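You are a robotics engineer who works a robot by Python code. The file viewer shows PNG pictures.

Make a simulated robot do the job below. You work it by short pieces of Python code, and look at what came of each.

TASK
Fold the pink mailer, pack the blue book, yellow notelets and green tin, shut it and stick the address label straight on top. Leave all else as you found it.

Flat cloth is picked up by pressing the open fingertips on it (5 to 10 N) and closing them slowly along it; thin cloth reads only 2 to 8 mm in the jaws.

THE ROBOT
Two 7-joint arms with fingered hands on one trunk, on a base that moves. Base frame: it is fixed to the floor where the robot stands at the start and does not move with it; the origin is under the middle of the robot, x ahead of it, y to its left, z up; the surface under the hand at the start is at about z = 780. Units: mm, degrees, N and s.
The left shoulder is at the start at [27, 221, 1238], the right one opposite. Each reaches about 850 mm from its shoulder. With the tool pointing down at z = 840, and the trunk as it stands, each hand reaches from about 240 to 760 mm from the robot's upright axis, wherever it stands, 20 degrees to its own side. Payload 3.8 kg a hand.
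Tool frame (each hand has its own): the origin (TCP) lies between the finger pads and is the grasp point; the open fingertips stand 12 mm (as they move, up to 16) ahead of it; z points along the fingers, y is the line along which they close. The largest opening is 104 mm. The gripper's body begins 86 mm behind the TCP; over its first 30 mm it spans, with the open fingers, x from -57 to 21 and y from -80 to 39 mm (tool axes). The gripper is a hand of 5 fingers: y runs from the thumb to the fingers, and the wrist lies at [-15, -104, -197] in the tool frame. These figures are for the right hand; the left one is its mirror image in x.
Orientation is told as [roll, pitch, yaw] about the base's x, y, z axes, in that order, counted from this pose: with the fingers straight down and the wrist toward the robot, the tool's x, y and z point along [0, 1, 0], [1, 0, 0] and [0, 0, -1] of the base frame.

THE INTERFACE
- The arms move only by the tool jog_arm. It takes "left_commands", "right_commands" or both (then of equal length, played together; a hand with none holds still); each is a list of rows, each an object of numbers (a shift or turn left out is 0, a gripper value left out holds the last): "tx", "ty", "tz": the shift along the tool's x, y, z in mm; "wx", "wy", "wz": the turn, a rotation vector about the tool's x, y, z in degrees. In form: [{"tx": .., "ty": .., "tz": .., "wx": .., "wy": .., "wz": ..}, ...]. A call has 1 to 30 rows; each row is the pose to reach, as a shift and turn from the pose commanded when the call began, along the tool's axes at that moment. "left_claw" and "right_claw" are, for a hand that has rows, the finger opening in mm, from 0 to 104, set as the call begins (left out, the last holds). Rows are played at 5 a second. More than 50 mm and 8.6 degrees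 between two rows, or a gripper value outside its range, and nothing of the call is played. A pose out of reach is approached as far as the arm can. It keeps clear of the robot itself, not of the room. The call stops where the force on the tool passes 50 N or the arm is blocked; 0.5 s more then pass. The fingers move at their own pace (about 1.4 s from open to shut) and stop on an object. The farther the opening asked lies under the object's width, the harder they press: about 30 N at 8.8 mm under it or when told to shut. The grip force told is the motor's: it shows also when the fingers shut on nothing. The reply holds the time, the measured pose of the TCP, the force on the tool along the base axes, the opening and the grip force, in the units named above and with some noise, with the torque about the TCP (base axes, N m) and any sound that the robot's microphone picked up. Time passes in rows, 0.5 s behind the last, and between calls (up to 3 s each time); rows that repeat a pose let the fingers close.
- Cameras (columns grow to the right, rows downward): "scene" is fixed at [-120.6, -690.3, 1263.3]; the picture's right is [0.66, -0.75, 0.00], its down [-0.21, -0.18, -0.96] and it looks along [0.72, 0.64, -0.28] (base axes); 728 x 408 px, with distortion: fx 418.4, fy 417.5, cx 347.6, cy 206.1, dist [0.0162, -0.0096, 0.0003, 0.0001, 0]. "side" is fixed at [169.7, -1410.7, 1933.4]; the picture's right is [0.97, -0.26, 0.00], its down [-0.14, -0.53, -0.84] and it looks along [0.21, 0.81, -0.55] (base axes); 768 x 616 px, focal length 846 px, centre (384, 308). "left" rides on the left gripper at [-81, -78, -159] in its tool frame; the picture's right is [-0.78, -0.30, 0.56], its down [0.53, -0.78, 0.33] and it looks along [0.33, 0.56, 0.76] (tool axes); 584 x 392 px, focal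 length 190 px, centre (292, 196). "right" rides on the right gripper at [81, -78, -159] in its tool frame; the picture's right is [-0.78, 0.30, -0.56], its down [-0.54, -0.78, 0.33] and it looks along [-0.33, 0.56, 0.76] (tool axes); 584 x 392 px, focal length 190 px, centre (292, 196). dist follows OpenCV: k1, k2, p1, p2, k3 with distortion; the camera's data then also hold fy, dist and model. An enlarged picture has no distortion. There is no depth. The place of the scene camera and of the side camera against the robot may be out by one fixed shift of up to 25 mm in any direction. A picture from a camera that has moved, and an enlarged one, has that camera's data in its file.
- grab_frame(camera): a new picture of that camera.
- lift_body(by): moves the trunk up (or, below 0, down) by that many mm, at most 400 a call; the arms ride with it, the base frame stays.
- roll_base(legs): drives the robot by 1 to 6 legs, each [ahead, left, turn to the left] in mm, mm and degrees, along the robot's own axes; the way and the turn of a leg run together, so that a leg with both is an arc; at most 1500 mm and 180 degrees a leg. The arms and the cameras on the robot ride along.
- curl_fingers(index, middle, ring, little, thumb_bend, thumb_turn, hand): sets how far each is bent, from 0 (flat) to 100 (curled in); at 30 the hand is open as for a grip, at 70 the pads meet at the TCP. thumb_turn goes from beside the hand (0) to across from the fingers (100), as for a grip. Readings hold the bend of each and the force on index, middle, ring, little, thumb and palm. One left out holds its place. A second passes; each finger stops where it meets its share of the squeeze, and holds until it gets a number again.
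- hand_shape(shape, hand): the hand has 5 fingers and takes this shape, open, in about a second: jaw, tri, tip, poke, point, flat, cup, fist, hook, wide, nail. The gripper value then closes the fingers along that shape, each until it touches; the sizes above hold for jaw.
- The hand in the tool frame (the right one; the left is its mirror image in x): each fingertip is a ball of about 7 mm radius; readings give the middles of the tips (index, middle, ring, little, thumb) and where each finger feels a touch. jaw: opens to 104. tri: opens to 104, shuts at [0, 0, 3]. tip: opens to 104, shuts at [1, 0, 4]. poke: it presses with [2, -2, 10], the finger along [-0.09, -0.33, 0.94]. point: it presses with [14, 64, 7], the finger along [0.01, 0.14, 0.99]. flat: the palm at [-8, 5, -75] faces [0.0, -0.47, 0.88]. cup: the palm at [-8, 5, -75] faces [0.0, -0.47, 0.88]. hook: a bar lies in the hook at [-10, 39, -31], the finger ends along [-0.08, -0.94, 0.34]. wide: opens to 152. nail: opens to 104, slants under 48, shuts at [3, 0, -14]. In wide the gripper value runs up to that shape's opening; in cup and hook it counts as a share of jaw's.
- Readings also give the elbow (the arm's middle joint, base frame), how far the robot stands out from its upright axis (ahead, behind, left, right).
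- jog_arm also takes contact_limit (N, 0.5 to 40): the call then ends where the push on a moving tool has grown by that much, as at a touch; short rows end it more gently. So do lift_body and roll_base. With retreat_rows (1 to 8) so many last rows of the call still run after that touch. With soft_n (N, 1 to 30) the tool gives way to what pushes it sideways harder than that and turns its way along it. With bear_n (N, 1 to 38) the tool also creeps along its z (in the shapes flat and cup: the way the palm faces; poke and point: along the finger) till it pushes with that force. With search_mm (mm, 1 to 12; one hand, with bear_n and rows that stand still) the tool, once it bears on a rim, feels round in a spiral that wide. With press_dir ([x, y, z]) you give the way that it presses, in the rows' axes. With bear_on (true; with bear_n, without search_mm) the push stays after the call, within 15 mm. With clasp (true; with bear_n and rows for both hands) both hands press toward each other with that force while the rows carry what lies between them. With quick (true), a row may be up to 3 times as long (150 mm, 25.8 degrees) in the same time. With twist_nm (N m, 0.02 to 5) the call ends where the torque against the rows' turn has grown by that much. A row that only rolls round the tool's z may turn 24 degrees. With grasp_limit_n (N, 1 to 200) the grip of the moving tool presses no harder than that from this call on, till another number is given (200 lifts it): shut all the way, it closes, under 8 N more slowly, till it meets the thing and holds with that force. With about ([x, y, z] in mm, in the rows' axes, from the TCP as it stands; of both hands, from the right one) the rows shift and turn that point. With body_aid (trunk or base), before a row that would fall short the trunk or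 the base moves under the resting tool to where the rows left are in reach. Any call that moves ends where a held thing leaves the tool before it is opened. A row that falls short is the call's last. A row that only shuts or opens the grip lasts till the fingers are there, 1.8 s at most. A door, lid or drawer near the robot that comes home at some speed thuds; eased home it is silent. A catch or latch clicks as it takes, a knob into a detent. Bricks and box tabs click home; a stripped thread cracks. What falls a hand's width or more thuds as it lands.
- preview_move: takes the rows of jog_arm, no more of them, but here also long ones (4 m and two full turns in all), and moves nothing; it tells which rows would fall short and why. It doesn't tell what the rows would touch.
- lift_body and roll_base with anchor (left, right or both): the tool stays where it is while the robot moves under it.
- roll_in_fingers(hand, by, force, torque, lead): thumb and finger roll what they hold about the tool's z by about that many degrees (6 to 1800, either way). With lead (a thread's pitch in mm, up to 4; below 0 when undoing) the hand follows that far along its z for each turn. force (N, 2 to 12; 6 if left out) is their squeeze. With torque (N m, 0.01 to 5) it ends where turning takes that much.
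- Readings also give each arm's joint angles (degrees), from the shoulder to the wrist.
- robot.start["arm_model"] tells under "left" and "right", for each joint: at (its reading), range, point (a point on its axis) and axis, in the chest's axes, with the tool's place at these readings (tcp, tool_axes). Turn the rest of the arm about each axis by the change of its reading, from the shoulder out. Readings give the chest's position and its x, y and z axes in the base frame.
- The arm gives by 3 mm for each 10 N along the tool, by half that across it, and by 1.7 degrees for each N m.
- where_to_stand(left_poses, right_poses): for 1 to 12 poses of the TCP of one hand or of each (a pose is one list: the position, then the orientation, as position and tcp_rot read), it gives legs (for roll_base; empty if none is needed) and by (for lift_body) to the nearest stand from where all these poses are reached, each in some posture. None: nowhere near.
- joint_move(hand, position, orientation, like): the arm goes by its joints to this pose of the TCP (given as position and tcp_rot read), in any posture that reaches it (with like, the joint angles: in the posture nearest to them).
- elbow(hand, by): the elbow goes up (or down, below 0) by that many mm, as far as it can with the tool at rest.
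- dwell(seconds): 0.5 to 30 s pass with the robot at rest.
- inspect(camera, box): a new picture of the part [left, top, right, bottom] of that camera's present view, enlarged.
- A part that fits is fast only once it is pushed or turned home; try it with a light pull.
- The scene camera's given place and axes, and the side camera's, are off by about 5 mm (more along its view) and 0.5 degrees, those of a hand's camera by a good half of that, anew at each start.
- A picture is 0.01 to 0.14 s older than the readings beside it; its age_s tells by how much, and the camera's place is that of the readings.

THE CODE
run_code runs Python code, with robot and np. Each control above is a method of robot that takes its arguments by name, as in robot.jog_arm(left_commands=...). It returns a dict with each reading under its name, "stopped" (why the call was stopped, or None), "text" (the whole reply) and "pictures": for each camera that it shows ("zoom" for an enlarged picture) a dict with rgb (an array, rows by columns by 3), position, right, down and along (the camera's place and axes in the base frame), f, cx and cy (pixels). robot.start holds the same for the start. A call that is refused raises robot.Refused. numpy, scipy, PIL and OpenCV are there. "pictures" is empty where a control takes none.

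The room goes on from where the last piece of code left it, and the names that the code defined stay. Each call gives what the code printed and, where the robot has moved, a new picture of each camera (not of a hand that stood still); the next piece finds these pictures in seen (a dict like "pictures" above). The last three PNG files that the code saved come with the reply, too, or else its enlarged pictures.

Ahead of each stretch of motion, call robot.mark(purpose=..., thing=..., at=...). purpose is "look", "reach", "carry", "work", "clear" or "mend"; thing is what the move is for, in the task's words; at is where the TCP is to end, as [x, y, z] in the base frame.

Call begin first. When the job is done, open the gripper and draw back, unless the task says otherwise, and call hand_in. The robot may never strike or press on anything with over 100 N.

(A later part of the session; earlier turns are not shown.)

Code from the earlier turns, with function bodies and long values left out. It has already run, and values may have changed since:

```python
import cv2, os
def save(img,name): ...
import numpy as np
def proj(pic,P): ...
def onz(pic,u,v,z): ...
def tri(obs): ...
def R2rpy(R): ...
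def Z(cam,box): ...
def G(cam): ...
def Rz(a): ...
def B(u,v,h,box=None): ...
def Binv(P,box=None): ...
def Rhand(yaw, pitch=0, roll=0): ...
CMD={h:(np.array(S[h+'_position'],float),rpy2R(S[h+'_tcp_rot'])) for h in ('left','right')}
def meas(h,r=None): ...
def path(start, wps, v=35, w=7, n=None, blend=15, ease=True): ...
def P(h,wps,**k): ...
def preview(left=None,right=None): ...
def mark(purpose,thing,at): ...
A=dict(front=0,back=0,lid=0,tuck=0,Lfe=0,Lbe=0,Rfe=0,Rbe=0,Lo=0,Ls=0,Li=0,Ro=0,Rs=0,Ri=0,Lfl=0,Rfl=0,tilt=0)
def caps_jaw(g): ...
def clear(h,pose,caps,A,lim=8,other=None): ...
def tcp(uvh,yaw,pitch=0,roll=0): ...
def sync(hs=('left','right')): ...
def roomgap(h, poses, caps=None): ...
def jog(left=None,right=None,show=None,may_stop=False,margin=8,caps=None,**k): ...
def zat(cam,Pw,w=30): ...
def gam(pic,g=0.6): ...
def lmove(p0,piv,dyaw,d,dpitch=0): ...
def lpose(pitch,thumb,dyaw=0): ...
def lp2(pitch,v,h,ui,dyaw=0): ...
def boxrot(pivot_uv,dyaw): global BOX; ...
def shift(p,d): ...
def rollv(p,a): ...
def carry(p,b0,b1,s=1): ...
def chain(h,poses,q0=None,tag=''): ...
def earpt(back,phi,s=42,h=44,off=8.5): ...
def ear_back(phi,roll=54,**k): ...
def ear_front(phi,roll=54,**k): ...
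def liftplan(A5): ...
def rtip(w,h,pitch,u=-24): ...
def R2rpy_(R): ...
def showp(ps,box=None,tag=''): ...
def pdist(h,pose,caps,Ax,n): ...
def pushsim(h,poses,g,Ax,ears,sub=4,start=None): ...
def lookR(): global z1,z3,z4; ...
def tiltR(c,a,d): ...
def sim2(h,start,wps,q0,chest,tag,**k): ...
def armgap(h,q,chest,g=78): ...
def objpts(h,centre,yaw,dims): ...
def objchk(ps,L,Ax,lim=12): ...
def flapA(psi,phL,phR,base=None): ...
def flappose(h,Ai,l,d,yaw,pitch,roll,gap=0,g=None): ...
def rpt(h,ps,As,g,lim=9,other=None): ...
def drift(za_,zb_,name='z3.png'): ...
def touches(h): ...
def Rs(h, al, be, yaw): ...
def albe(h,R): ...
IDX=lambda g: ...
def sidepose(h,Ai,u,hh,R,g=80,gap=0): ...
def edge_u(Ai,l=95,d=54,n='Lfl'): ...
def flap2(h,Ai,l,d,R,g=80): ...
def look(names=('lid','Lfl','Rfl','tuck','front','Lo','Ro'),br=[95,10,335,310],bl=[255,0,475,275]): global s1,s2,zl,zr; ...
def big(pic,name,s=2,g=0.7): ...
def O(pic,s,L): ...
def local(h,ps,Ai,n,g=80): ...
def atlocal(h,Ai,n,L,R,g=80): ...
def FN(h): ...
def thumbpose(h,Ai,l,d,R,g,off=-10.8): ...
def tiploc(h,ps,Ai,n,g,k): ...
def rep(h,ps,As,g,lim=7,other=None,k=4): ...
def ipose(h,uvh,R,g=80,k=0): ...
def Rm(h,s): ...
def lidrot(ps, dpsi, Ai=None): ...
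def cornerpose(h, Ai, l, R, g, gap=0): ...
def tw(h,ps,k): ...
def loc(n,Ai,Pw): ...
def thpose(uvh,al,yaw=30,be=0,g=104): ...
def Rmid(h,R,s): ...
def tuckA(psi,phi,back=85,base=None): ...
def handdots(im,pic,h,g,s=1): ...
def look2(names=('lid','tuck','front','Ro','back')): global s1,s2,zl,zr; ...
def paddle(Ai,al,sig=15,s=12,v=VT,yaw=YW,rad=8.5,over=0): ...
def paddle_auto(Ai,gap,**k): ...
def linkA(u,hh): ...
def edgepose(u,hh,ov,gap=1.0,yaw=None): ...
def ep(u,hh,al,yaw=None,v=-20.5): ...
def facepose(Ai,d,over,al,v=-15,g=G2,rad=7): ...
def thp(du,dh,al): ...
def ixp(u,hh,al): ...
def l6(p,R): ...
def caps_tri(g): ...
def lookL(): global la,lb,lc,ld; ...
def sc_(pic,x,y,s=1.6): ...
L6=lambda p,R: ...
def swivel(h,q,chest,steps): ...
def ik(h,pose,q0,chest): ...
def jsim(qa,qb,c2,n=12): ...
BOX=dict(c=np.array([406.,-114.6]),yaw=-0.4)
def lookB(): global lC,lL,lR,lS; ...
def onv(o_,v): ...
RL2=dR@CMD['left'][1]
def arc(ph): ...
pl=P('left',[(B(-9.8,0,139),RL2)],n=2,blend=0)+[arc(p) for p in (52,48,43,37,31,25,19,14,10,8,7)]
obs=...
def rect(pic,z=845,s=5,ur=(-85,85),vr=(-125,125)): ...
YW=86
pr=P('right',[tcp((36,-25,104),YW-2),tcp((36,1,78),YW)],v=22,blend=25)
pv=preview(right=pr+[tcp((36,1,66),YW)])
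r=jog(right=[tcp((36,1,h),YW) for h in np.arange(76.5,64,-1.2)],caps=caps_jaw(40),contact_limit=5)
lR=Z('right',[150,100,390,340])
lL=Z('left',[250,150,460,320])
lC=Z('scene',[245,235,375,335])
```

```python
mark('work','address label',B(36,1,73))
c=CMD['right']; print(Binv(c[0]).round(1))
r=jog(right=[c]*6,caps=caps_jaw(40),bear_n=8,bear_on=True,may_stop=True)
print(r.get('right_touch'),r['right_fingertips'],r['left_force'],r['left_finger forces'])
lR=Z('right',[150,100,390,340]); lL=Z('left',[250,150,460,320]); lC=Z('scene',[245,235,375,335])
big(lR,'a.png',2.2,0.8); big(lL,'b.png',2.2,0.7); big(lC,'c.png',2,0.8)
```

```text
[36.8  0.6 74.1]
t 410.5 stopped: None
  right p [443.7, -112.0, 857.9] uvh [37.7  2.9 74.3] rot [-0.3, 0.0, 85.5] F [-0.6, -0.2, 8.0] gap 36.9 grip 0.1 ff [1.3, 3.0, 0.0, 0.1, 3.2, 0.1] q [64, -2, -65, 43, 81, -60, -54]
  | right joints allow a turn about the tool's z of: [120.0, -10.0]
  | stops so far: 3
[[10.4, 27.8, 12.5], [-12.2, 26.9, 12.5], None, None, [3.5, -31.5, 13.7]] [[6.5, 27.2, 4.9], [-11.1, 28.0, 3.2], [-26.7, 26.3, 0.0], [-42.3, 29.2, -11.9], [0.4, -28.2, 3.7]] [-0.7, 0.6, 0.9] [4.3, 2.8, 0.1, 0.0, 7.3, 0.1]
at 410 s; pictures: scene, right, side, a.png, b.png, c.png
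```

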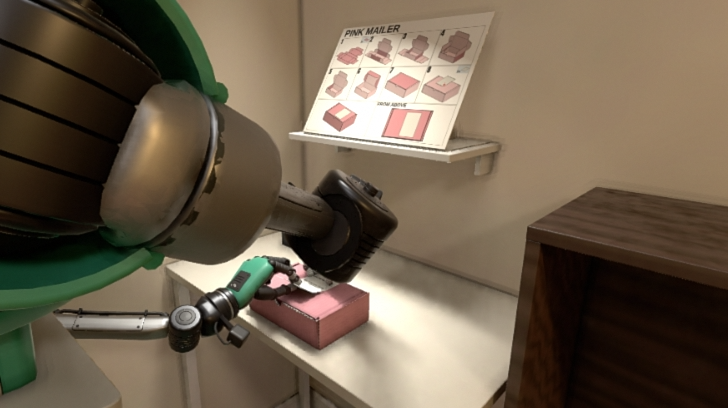

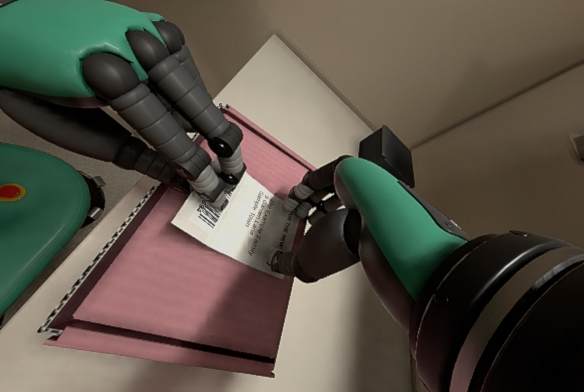

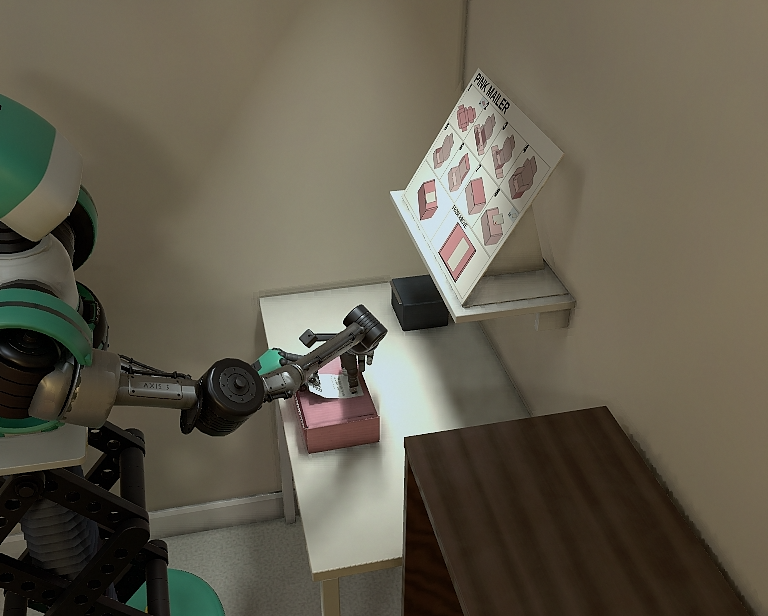

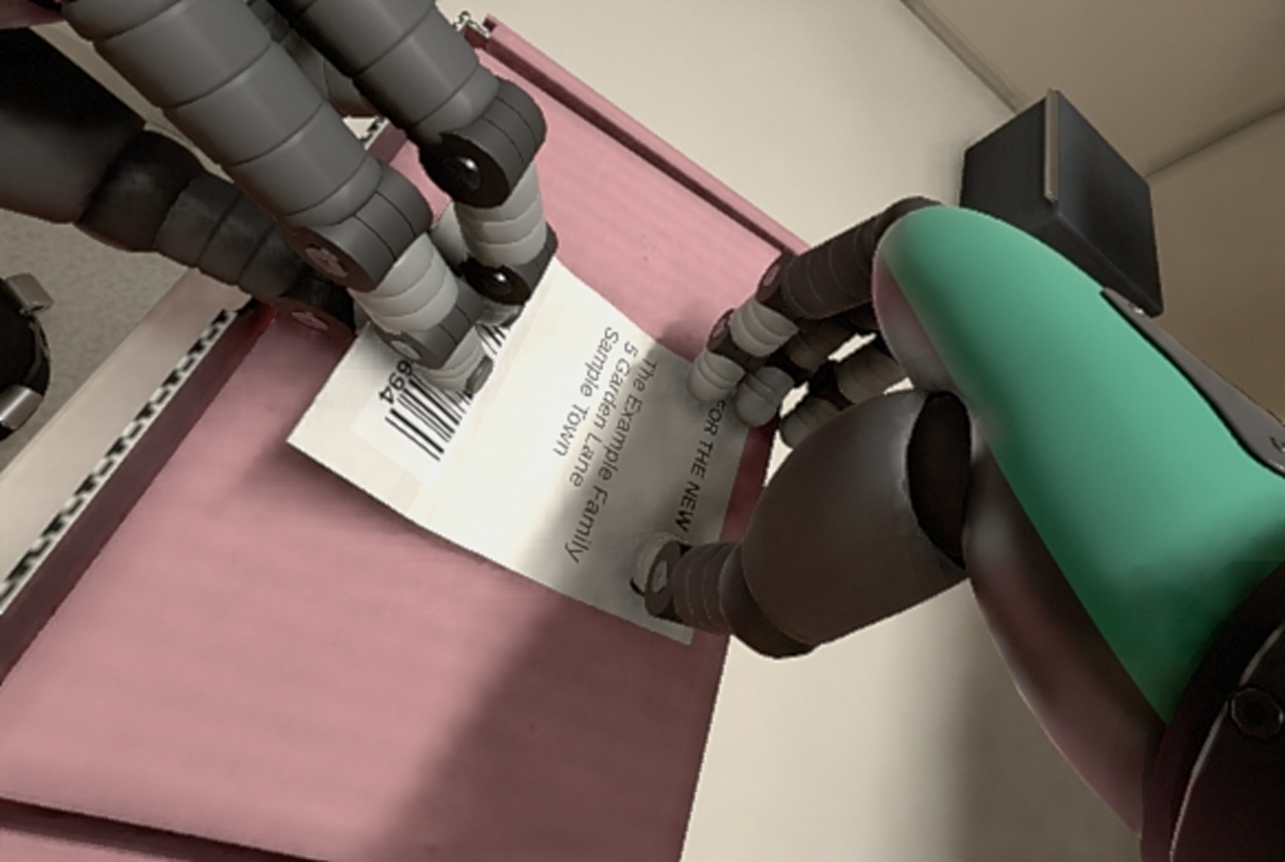

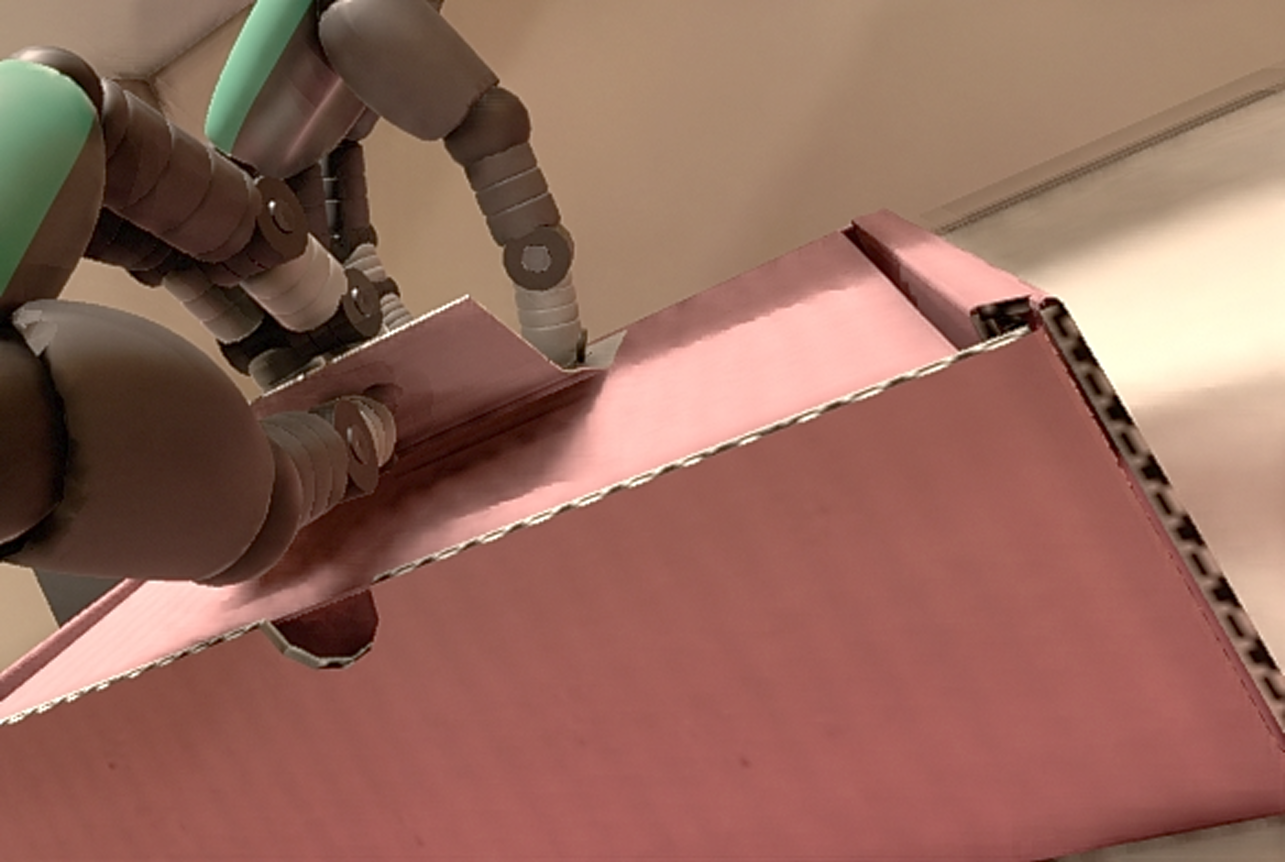

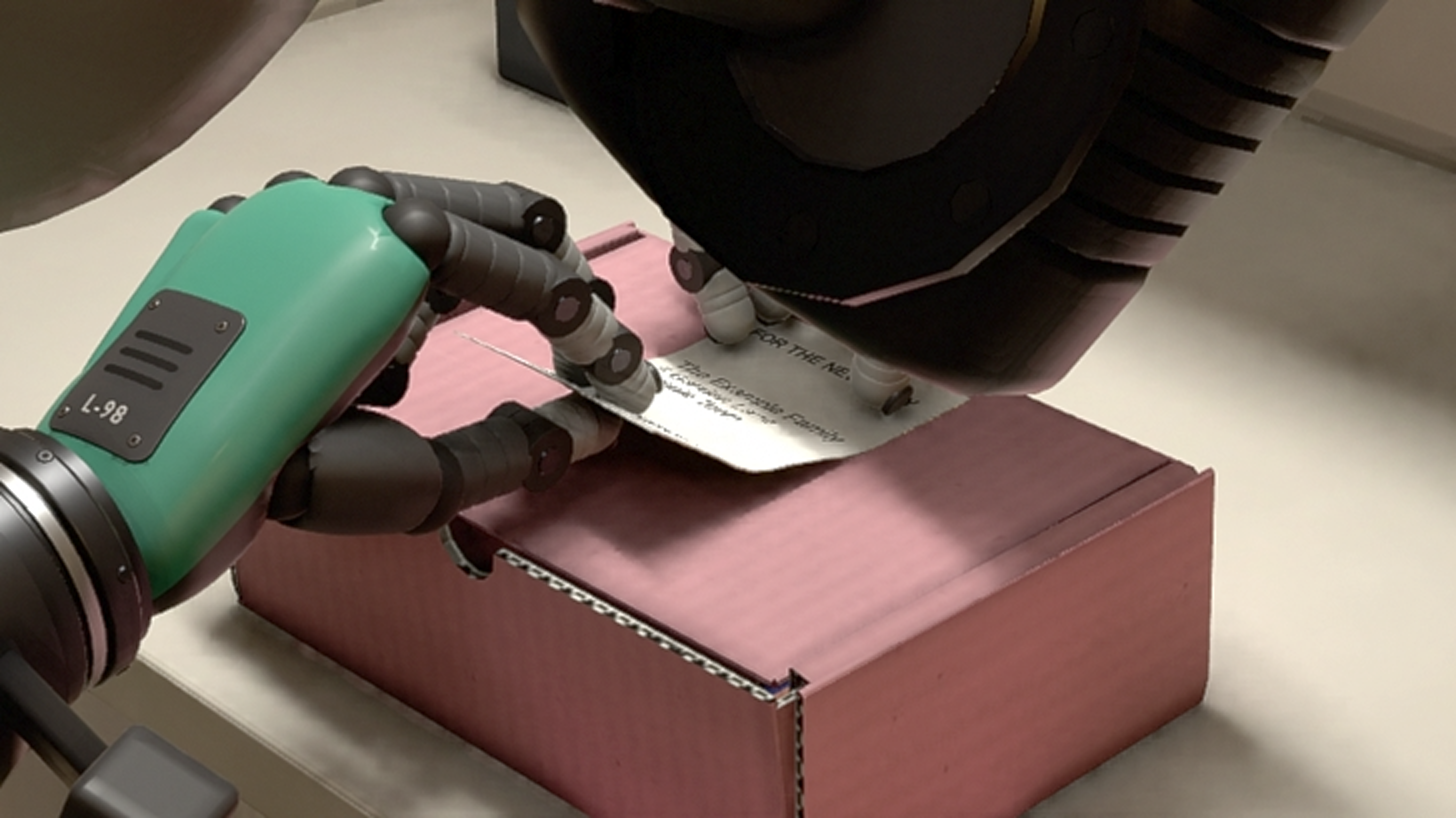

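```python
RLc=CMD['left'][1]
pl=[(B(-38.7,0,85.5),RLc),(B(-40,0,86.5),RLc)]+path((B(-40,0,86.5),RLc),[(B(-66,0,90),RLc),(B(-88,4,100),RLc)],v=8,blend=8,ease=False)+path((B(-88,4,100),RLc),[(B(-98,45,125),Rhand(2,-58,-4)),(B(-92,115,160),Rhand(-8,-52,0))],v=24,blend=25)
for p in pl[:10]: print(Binv(p[0]).round(),clear('left',p,caps_tri(11),A,6,('right',meas('right'),caps_jaw(40))))
print(roomgap('left',pl,caps_tri(11)))
pv=preview(left=pl); assert 'every row' in pv['text']
mark('clear','address label',pl[-1][0])
r=jog(left=pl,left_claw=11,caps=caps_tri(11),may_stop=True)
print(r['right_force'],r['right_finger forces'])
lR=Z('right',[150,100,390,340]); lC=Z('scene',[245,235,375,335]); lL=G('left')
big(lR,'a.png',2.2,0.8); big(lL,'b.png',2.2,0.7); big(lC,'c.png',2,0.8)
```

```text
[-39.  -0.  86.] {('thumbtip', 'lid'): 1.3, ('thumb1', 'lid'): 2.4, ('thumb1', 'tuck'): 4.0}
[-40.   0.  86.] {('thumbtip', 'lid'): 2.3, ('thumb1', 'lid'): 3.4, ('thumb1', 'tuck'): 5.0}
[-47.   0.  87.] {('thumbtip', 'lid'): 3.3, ('thumb1', 'lid'): 5.5}
[-54.  -0.  88.] {('thumbtip', 'lid'): 4.2}
[-61.   0.  90.] {('thumbtip', 'lid'): 5.3}
[-68.   1.  91.] {}
[-75.   2.  94.] {}
[-82.   3.  97.] {}
[-88.   4. 100.] {}
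[-90.  14. 106.] {}
{'cab': (382.7, 'cam', 0), 'shelf': (278.5, 'middle1', 15), 'wallL': (118.1, 'elbow', 15), 'wallB': (401.1, 'indextip', 0), 'disp': (316.5, 'middletip', 15), 'table': (93.1, 'wrist', 0)}
preview: every row is in reach
left fingertips at the last pose, as now bent (base frame): [[319.0, -8.0, 945.0], [322.0, 9.0, 947.0], [264.0, 34.0, 979.0], [261.0, 46.0, 983.0], [314.0, 2.0, 938.0]]
t 414.1 stopped: None
  left p [313.5, 1.5, 943.2] uvh [-93.3 115.5 159.6] rot [-0.3, -51.8, -7.9] F [-0.6, -1.0, 0.4] gap 13.0 grip 0.0 ff [0.0, 0.0, 0.0, 0.0, 0.5, 0.0] q [-36, 41, -2, 132, 104, 20, -74]
  | left joints allow a turn about the tool's z of: [60.0, -90.0]
  | stops so far: 3
[1.3, 0.0, 6.9] [0.1, 6.5, 0.1, 0.0, 0.4, 0.0]
at 415 s; pictures: scene, right, left, side, a.png, b.png, c.png
```

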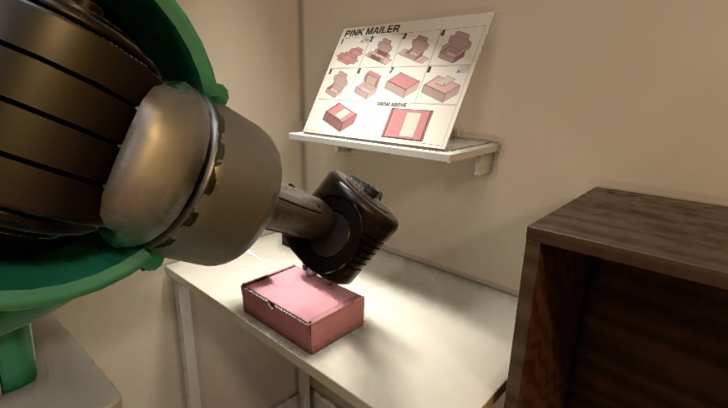

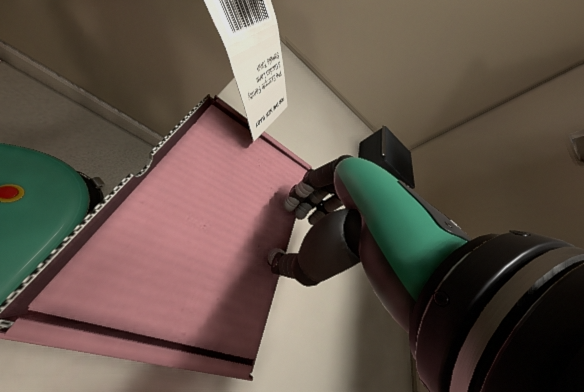

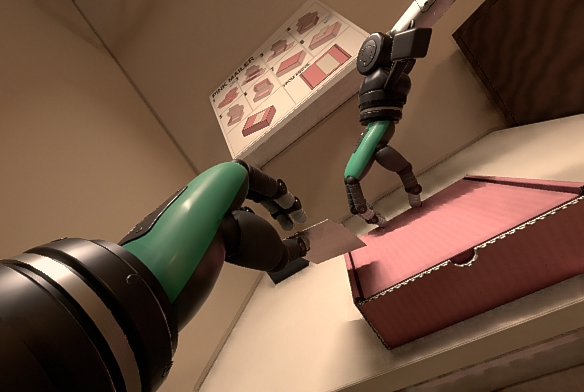

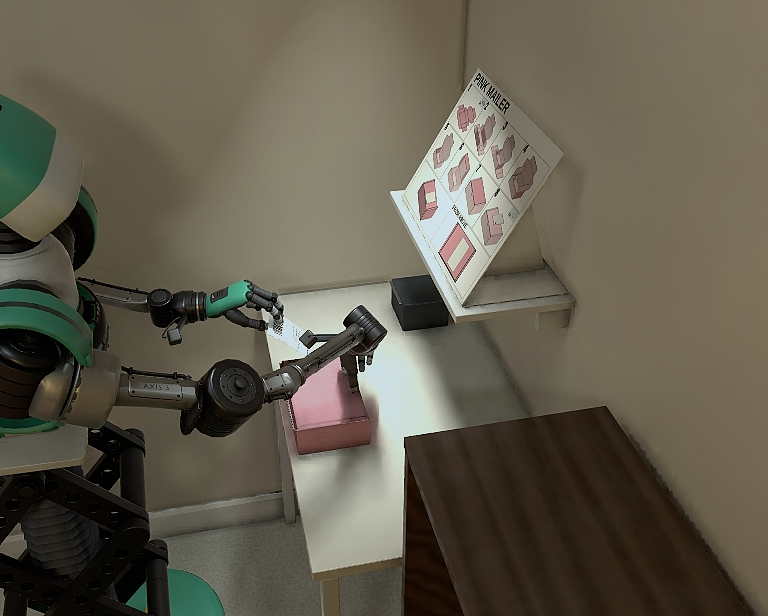

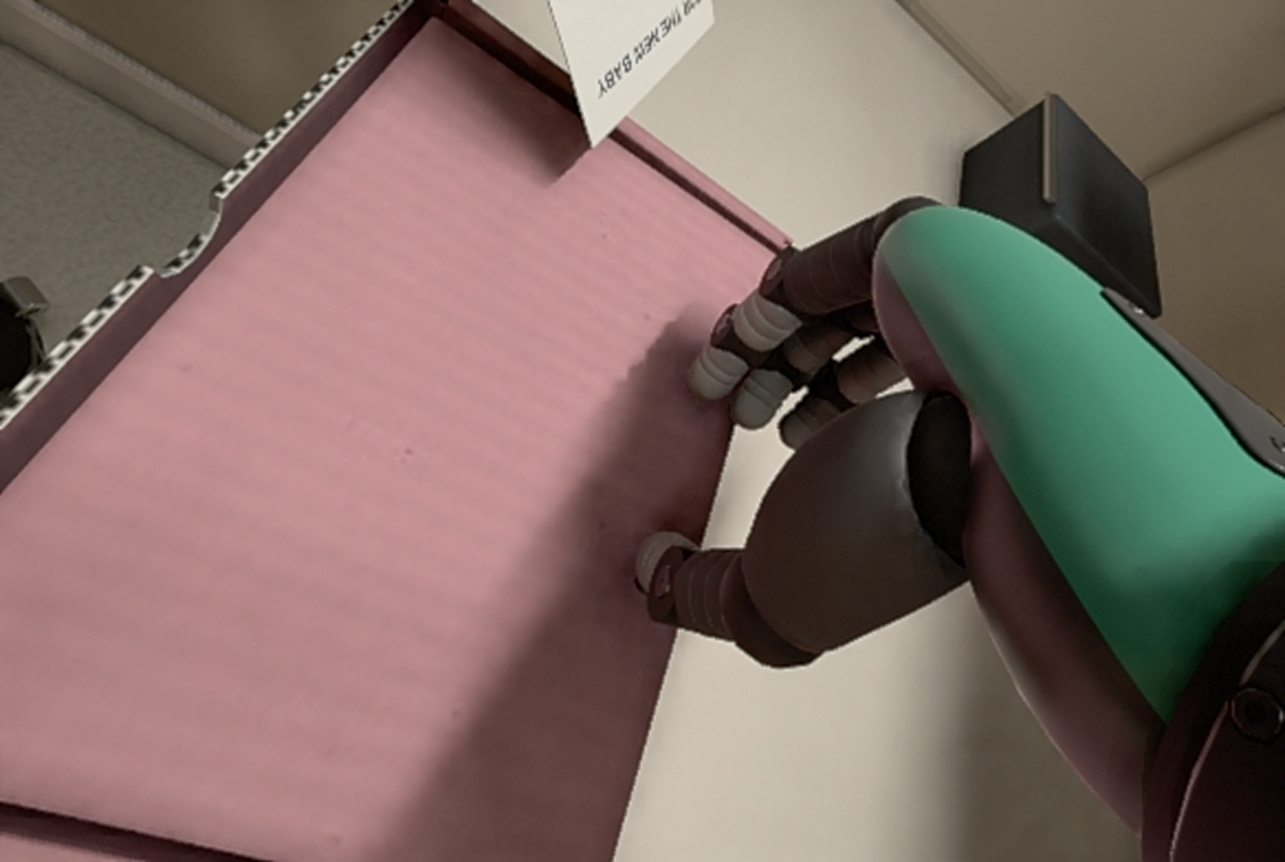

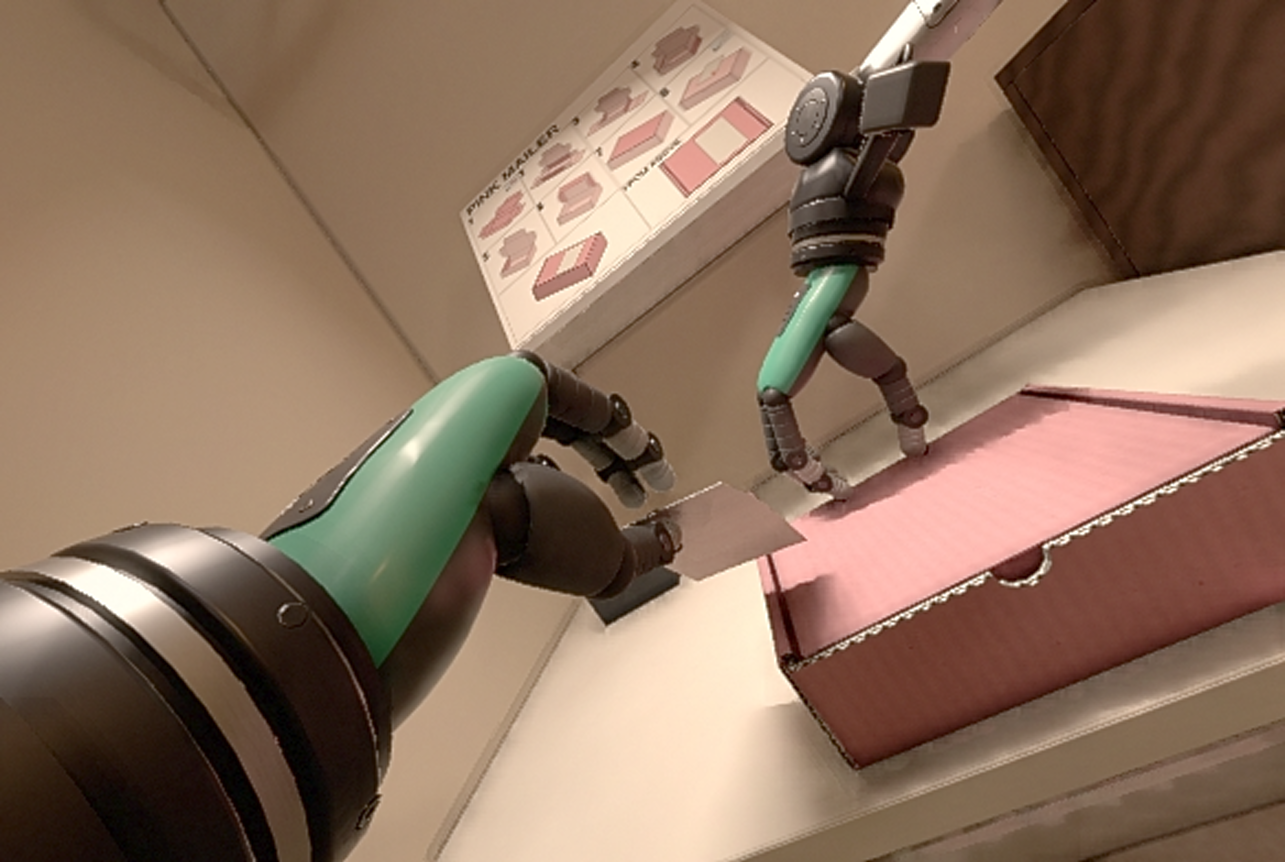

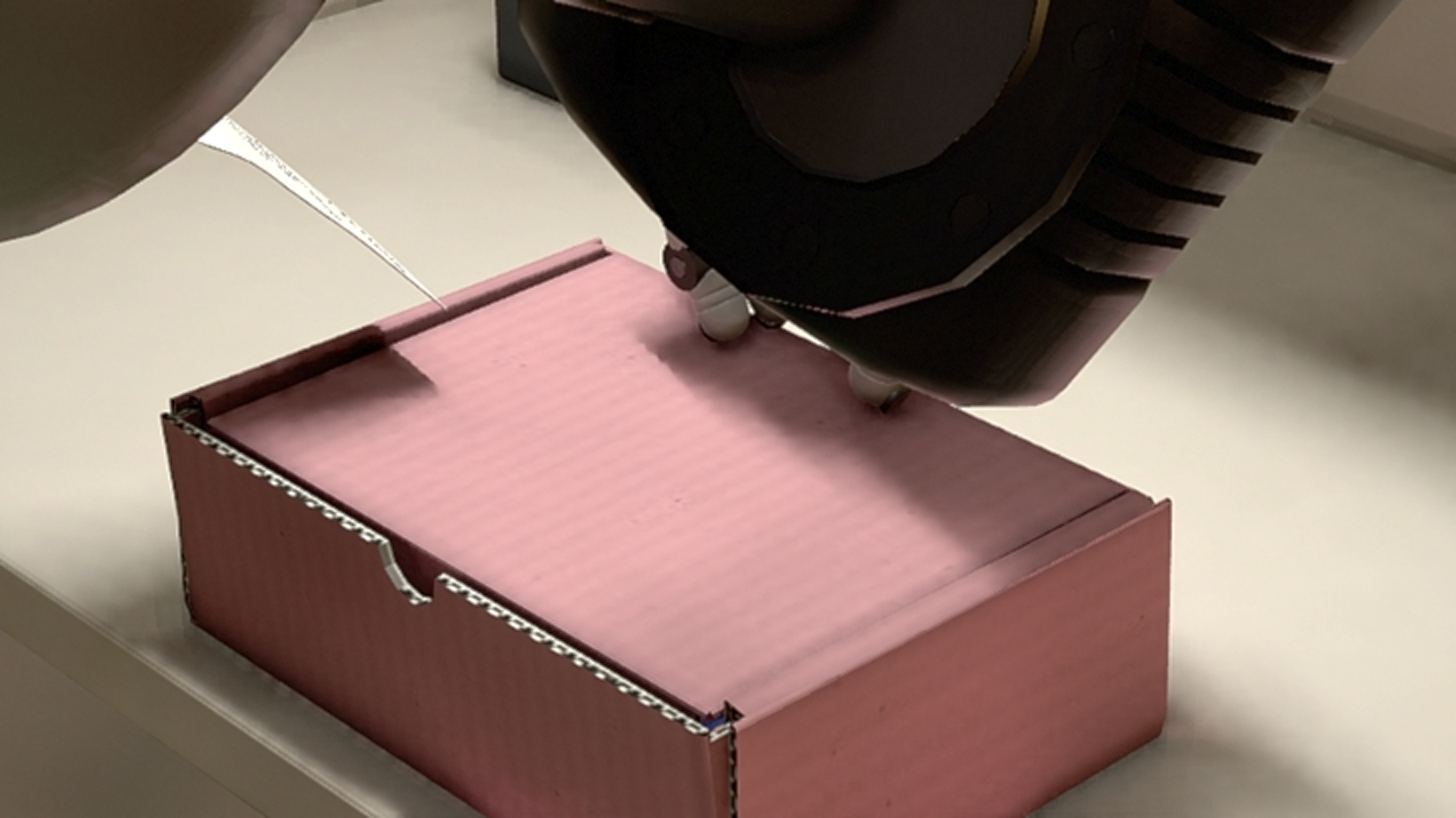

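```python
print(r['text'])
a1=Z('left',[255,185,375,275]); a2=Z('side',[225,275,325,365]); a3=Z('right',[170,0,330,150])
big(a1,'a.png',2.2,0.6); big(a2,'b.png',1.6,0.7); big(a3,'c.png',2,0.8)
```

```text
t: 414.1
left_position: [313.5, 1.5, 943.2]
left_tcp_rot: [-0.3, -51.8, -7.9]
left_force: [-0.6, -1.0, 0.4]
left_wrist_torque: [0.0, -0.03, 0.0]
left_finger_gap: 13.0
left_gripper_force: 0.0
left_shape: tri
left_bend: [66.0, 66.0, 95.0, 96.0, 65.0, 100.0]
left_finger forces: [0.0, 0.0, 0.0, 0.0, 0.5, 0.0]
left_fingertips: [[-8.9, 12.5, 3.8], [8.0, 12.8, 4.3], [25.9, -6.8, -55.0], [35.1, -7.6, -62.0], [0.1, -14.3, 3.4]]
left_touch: [-, -, -, -, [-1.4, -6.6, 2.0]]
left_joint angles: [-36.4, 41.2, -2.5, 131.5, 103.7, 19.9, -73.6]
left_elbow: [-198.2, 180.7, 1045.2]
right_position: [442.5, -112.5, 857.4]
right_tcp_rot: [-0.3, -0.2, 85.7]
right_force: [1.3, 0.0, 6.9]
right_still pressing with: 8
right_wrist_torque: [0.1, -0.1, 0.01]
right_finger_gap: 41.1
right_gripper_force: 0.0
right_shape: jaw
right_bend: [55.0, 55.0, 55.0, 55.0, 54.0, 100.0]
right_finger forces: [0.1, 6.5, 0.1, 0.0, 0.4, 0.0]
right_fingertips: [[6.8, 26.8, 3.8], [-9.7, 26.6, 4.5], [-26.7, 26.3, 0.0], [-42.3, 29.2, -11.9], [0.0, -28.3, 2.8]]
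right_touch: [-, [-8.5, 24.3, 11.9], -, -, [2.9, -30.8, 11.8]]
right_joint angles: [64.1, -1.9, -64.6, 43.2, 81.0, -59.9, -54.4]
right_elbow: [187.9, -412.8, 1106.4]
left joints allow a turn about the tool's z of: [60.0, -90.0]
trunk travel left (down, up): [-308.0, 148.0]
robot x, y, heading: [-95.4, -233.0, 0.6]
stands out: [609.0, 356.0, 490.0, 340.0]
chest position: [-114.7, -230.6, 1237.5]
chest axes: [[0.9982, 0.0087, -0.0593], [-0.0087, 1.0, -0.0001], [0.0593, 0.0006, 0.9982]]
stops so far: 3
at 415 s; pictures: a.png, b.png, c.png
```

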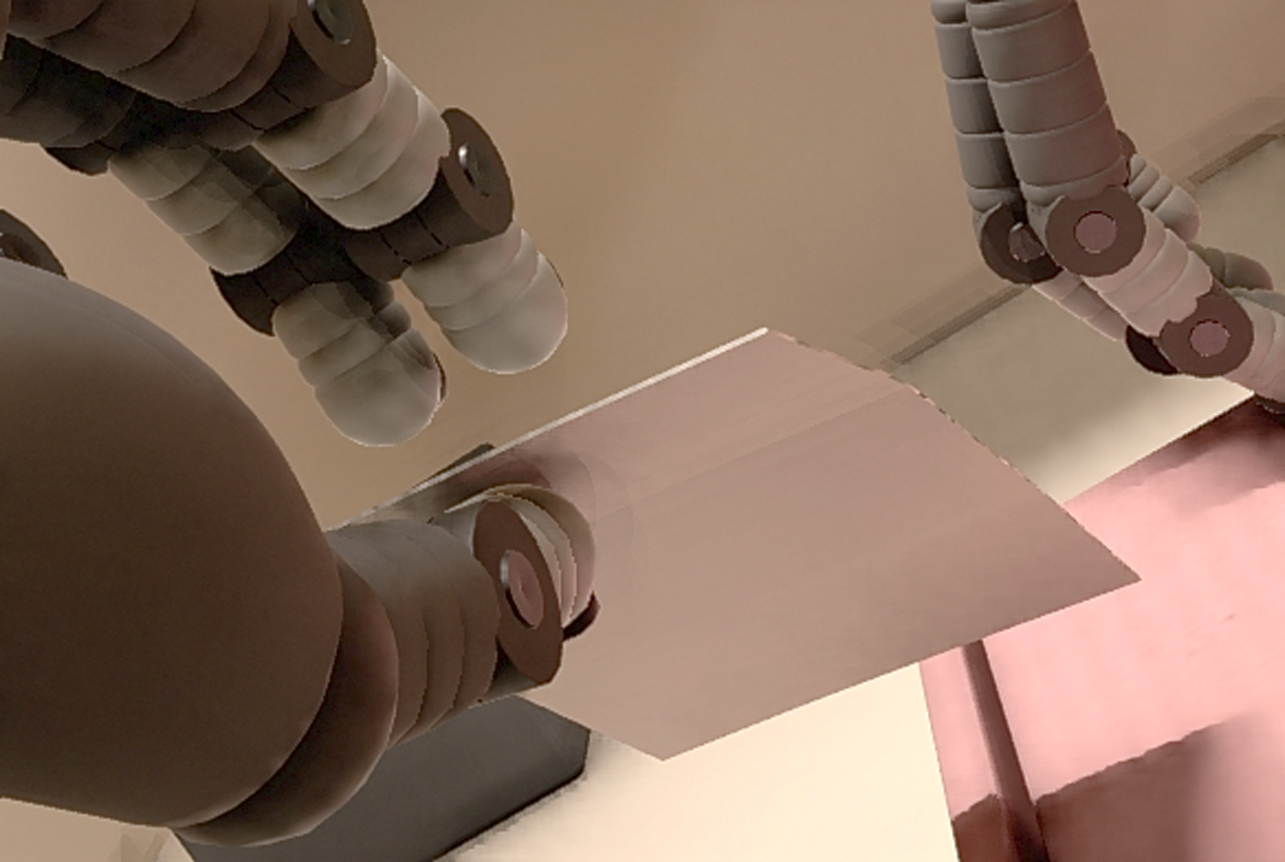

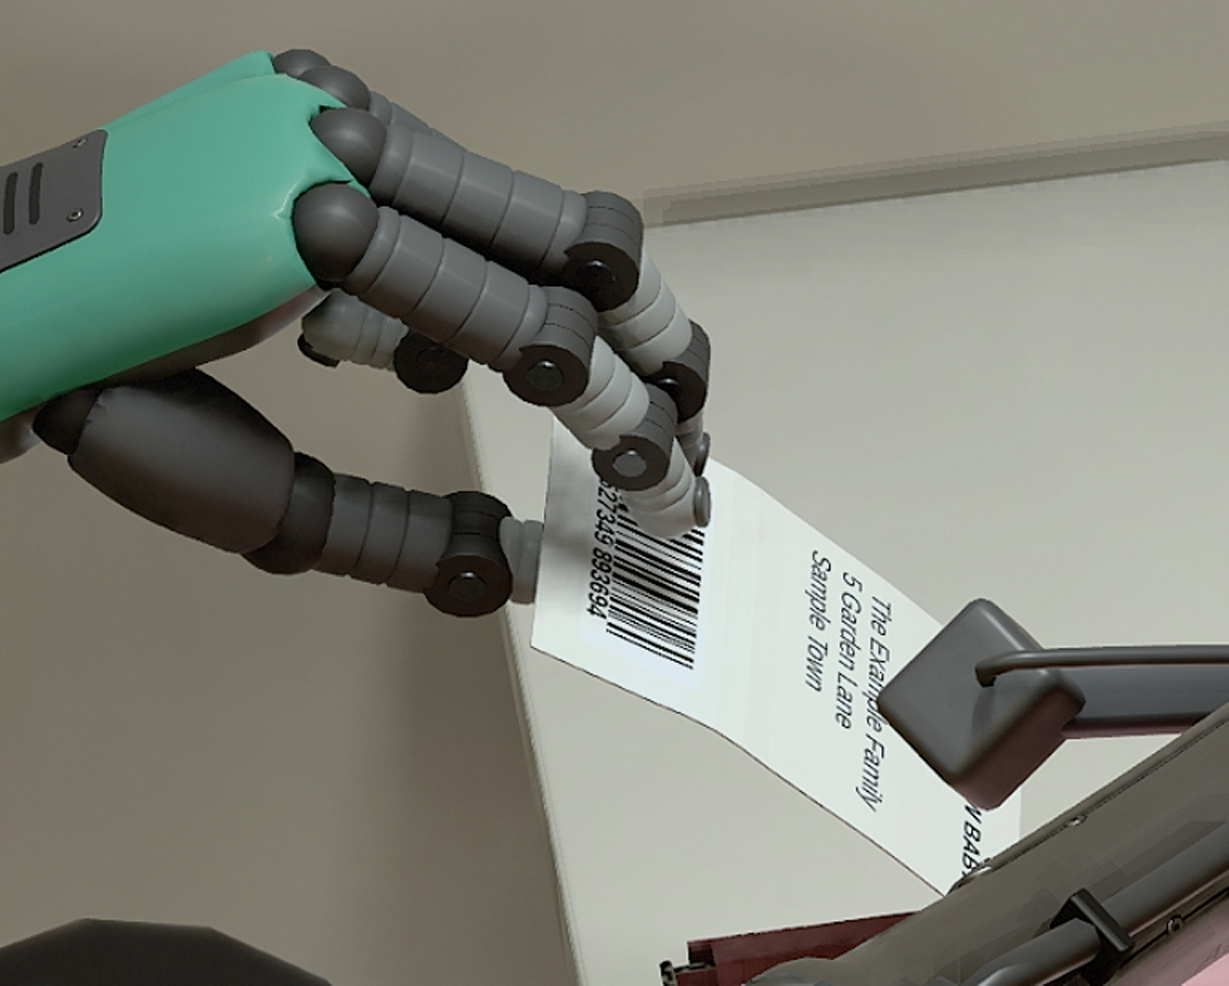

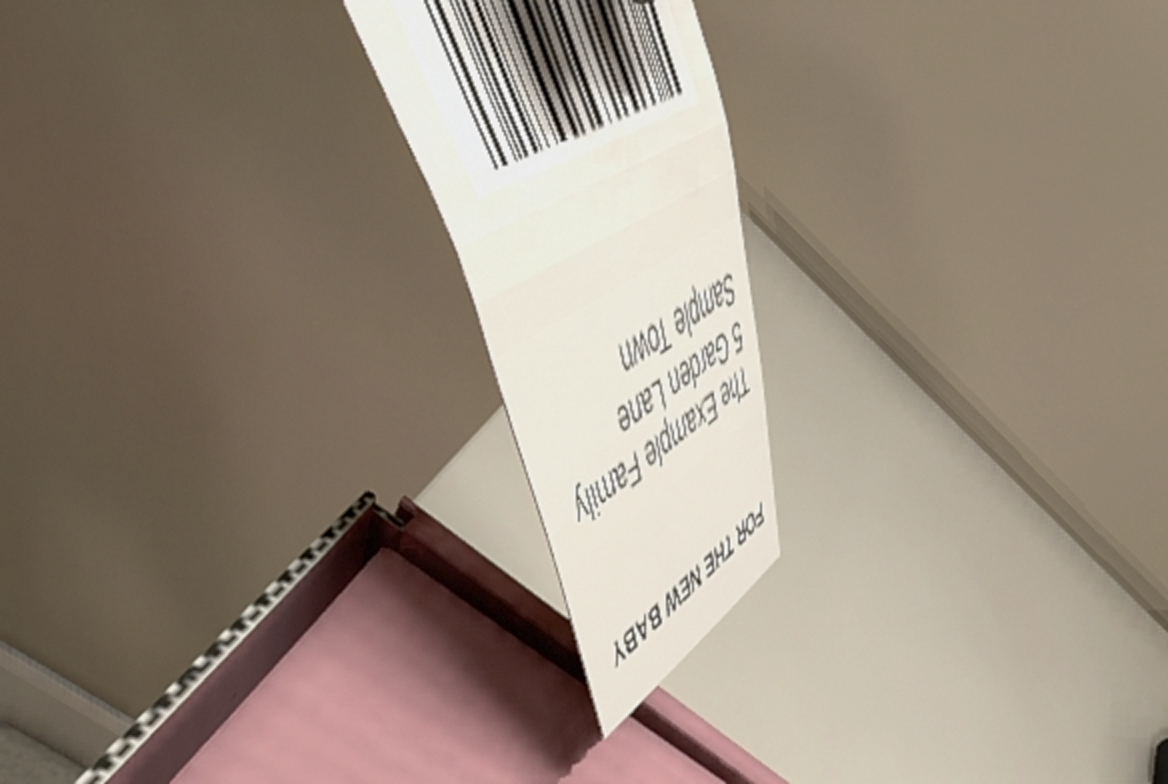

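```python
p,R=meas('left')
obs=dict(NR=[sc_(a1,767,330,2.2),sc_(a2,530,648,1.6)],K=[sc_(a1,917,391,2.2),sc_(a2,716,731,1.6),sc_(a3,460,251,2)],FR=[sc_(a1,1141,579,2.2),sc_(a3,603,739,2),sc_(lC,444,309,2)],FL=[sc_(a1,664,760,2.2),sc_(a3,780,555,2)],KL=[sc_(a2,745,478,1.6),sc_(a3,725,127,2)])
LT={}
for n,o in obs.items():
    x,e=tri(o); LT[n]=R.T@(x-p); print(n,Binv(x).round(1),e,'tool',LT[n].round(1))
d=LT['K']-LT['NR']; w=LT['FL']-LT['FR']; print('long',(d/np.linalg.norm(d)).round(3),'cross',(w/np.linalg.norm(w)).round(3))
for n,o in dict(wFL=[sc_(lC,171,400,2),sc_(a3,404,497,2)],wBL=[sc_(lC,599,238,2),sc_(lR,794,245,2.2)]).items(): print(n,Binv(tri(o)[0]).round(1))
print('on z',[Binv(onz(*sc_(lC,x,y,2),845.8)).round(1) for x,y in ((171,400),(599,238),(1171,502),(737,728))])
save(rect(lC),'a.png'); save(rect(G('right')),'b.png')
```

```text
NR [-113.3   79.4  155.9] [0.5, 0.5] tool [-38.4 -12.3  -9.4]
K [-81.1  75.1 135.1] [1.9, 0.4, 1.7] tool [-38.3  -8.5  29. ]
FR [-29.3  68.6  80.7] [1.2, 0.5, 0.9] tool [-37.6 -19.  103.6]
FL [-14.1 142.6  85.4] [1.3, 1.3] tool [ 37.8 -11.9 104.6]
KL [-64.9 142.3 144. ] [0.4, 0.4] tool [30.5  3.  28.8]
long [0.003 0.097 0.995] cross [0.996 0.094 0.013]
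wFL [-85.1 111.8  61. ]
wBL [ 57.7 109.6  60. ]
on z [array([-86.4, 109.7,  62.2]), array([ 54.6, 107. ,  62.2]), array([  50. , -111.3,   62.2]), array([ -89.9, -108. ,   62.2])]
at 415 s; pictures: a.png, b.png
```

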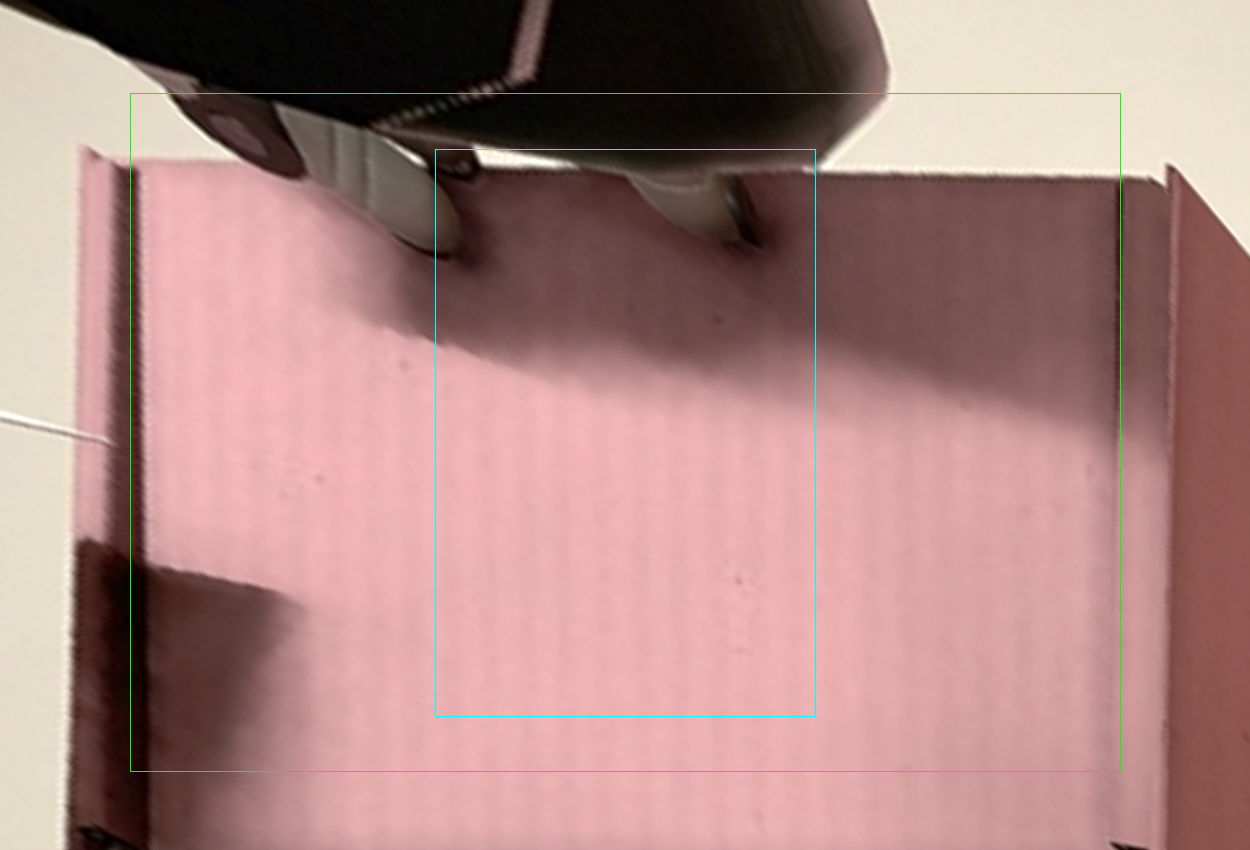

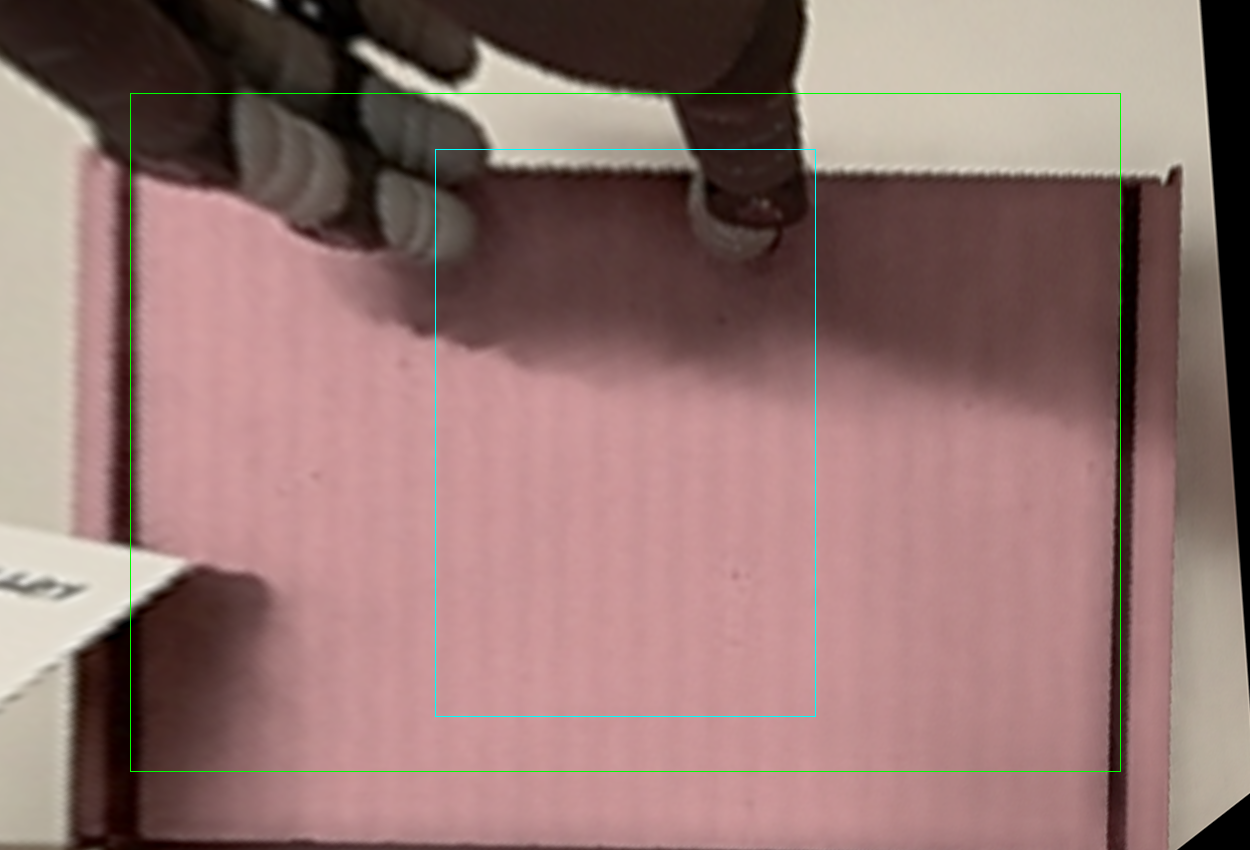

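```python
BOX=dict(c=B(-16.1,0,0)[:2],yaw=-1.55); print(BOX)
sync(('left',)); CMD['right']=meas('right')
wt=np.array([0.996,0.094,0.013]); dt=np.array([0.003,0.097,0.995]); wt/=np.linalg.norm(wt); dt-=wt*(dt@wt); dt/=np.linalg.norm(dt)
Mt=np.stack([dt,wt,np.cross(dt,wt)],1)
def Rlab(al):
    a=np.radians(al); d=np.array([np.cos(a),0,-np.sin(a)]); w=np.array([0,1.,0])
    return Rz(BOX['yaw'])@np.stack([d,w,np.cross(d,w)],1)@Mt.T
Kt=LT['K']+38*wt; Tt=np.array([0.1,-14.3,3.4])
def kpose(u,v,h,al): R=Rlab(al); return (B(u,v,h)-R@Kt,R)
print(np.round(R2rpy(Rlab(36)),1),Kt.round(1))
HOV=kpose(55.2-51.5,0,61.5+57+8,36); print(Binv(HOV[0]).round(1))
pl=P('left',[(HOV[0]+[-12,35,10],HOV[1]),HOV],v=20,blend=25)
pr=P('right',[(CMD['right'][0]+[0,-2,14],CMD['right'][1]),tcp((34,-95,112),80)],v=22,blend=12)
n=max(len(pl),len(pr)); print(len(pl),len(pr))
pl=[CMD['left']]*2+pl; pr=pr+[pr[-1]]*(len(pl)-len(pr))
for a,b in zip(pl,pr): print(Binv(a[0]).round(),[Binv(a[0]+a[1]@LT[k]).round() for k in ('FR','FL')],Binv(b[0]).round(),clear('left',a,caps_tri(13),A,12,('right',b,caps_jaw(40))))
preview(left=pl+[kpose(-21.4,0,62,36),kpose(-55,0,66,36),kpose(-75,10,85,45)],right=pr+[tcp((22,0,80),86)]*3);
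```

```text
{'c': array([ 389.90039235, -114.48760171]), 'yaw': -1.55}
[ -5.3 -48.3   6.6] [-0.4 -4.9 29.5]
[-15.2   0.5 149.7]
9 7
[-79. 114. 160.] [array([-13.,  69.,  81.]), array([  0., 143.,  86.])] [52.  2. 84.] {}
[-79. 114. 160.] [array([-13.,  69.,  81.]), array([  0., 143.,  86.])] [ 49. -16.  92.] {}
[-74. 106. 160.] [array([-8., 62., 81.]), array([  4., 136.,  85.])] [ 45. -36.  97.] {}
[-64.  92. 160.] [array([ 2., 49., 81.]), array([ 11., 124.,  84.])] [ 42. -55. 102.] {}
[-55.  77. 160.] [array([12., 35., 80.]), array([ 19., 111.,  83.])] [ 38. -75. 107.] {}
[-46.  63. 160.] [array([21., 22., 80.]), array([26., 98., 81.])] [ 35. -88. 110.] {}
[-36.  48. 160.] [array([31.,  9., 79.]), array([33., 84., 80.])] [ 34. -95. 112.] {}
[-28.  33. 158.] [array([40., -6., 78.]), array([40., 70., 78.])] [ 34. -95. 112.] {}
[-21.  17. 154.] [array([ 46., -21.,  74.]), array([46., 55., 74.])] [ 34. -95. 112.] {}
[-17.   6. 151.] [array([ 51., -32.,  71.]), array([50., 44., 71.])] [ 34. -95. 112.] {}
[-15.   0. 150.] [array([ 53., -37.,  69.]), array([53., 38., 69.])] [ 34. -95. 112.] {}
preview: every row is in reach
left fingertips at the last pose, as now bent (base frame): [[312.0, -110.0, 900.0], [312.0, -93.0, 899.0], [258.0, -77.0, 931.0], [253.0, -66.0, 936.0], [291.0, -103.0, 883.0]]
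right fingertips at the last pose, as now bent (base frame): [[409.0, -89.0, 856.0], [426.0, -91.0, 855.0], [442.0, -92.0, 859.0], [458.0, -91.0, 871.0], [410.0, -144.0, 857.0]]
at 415 s; pictures: scene, side
```

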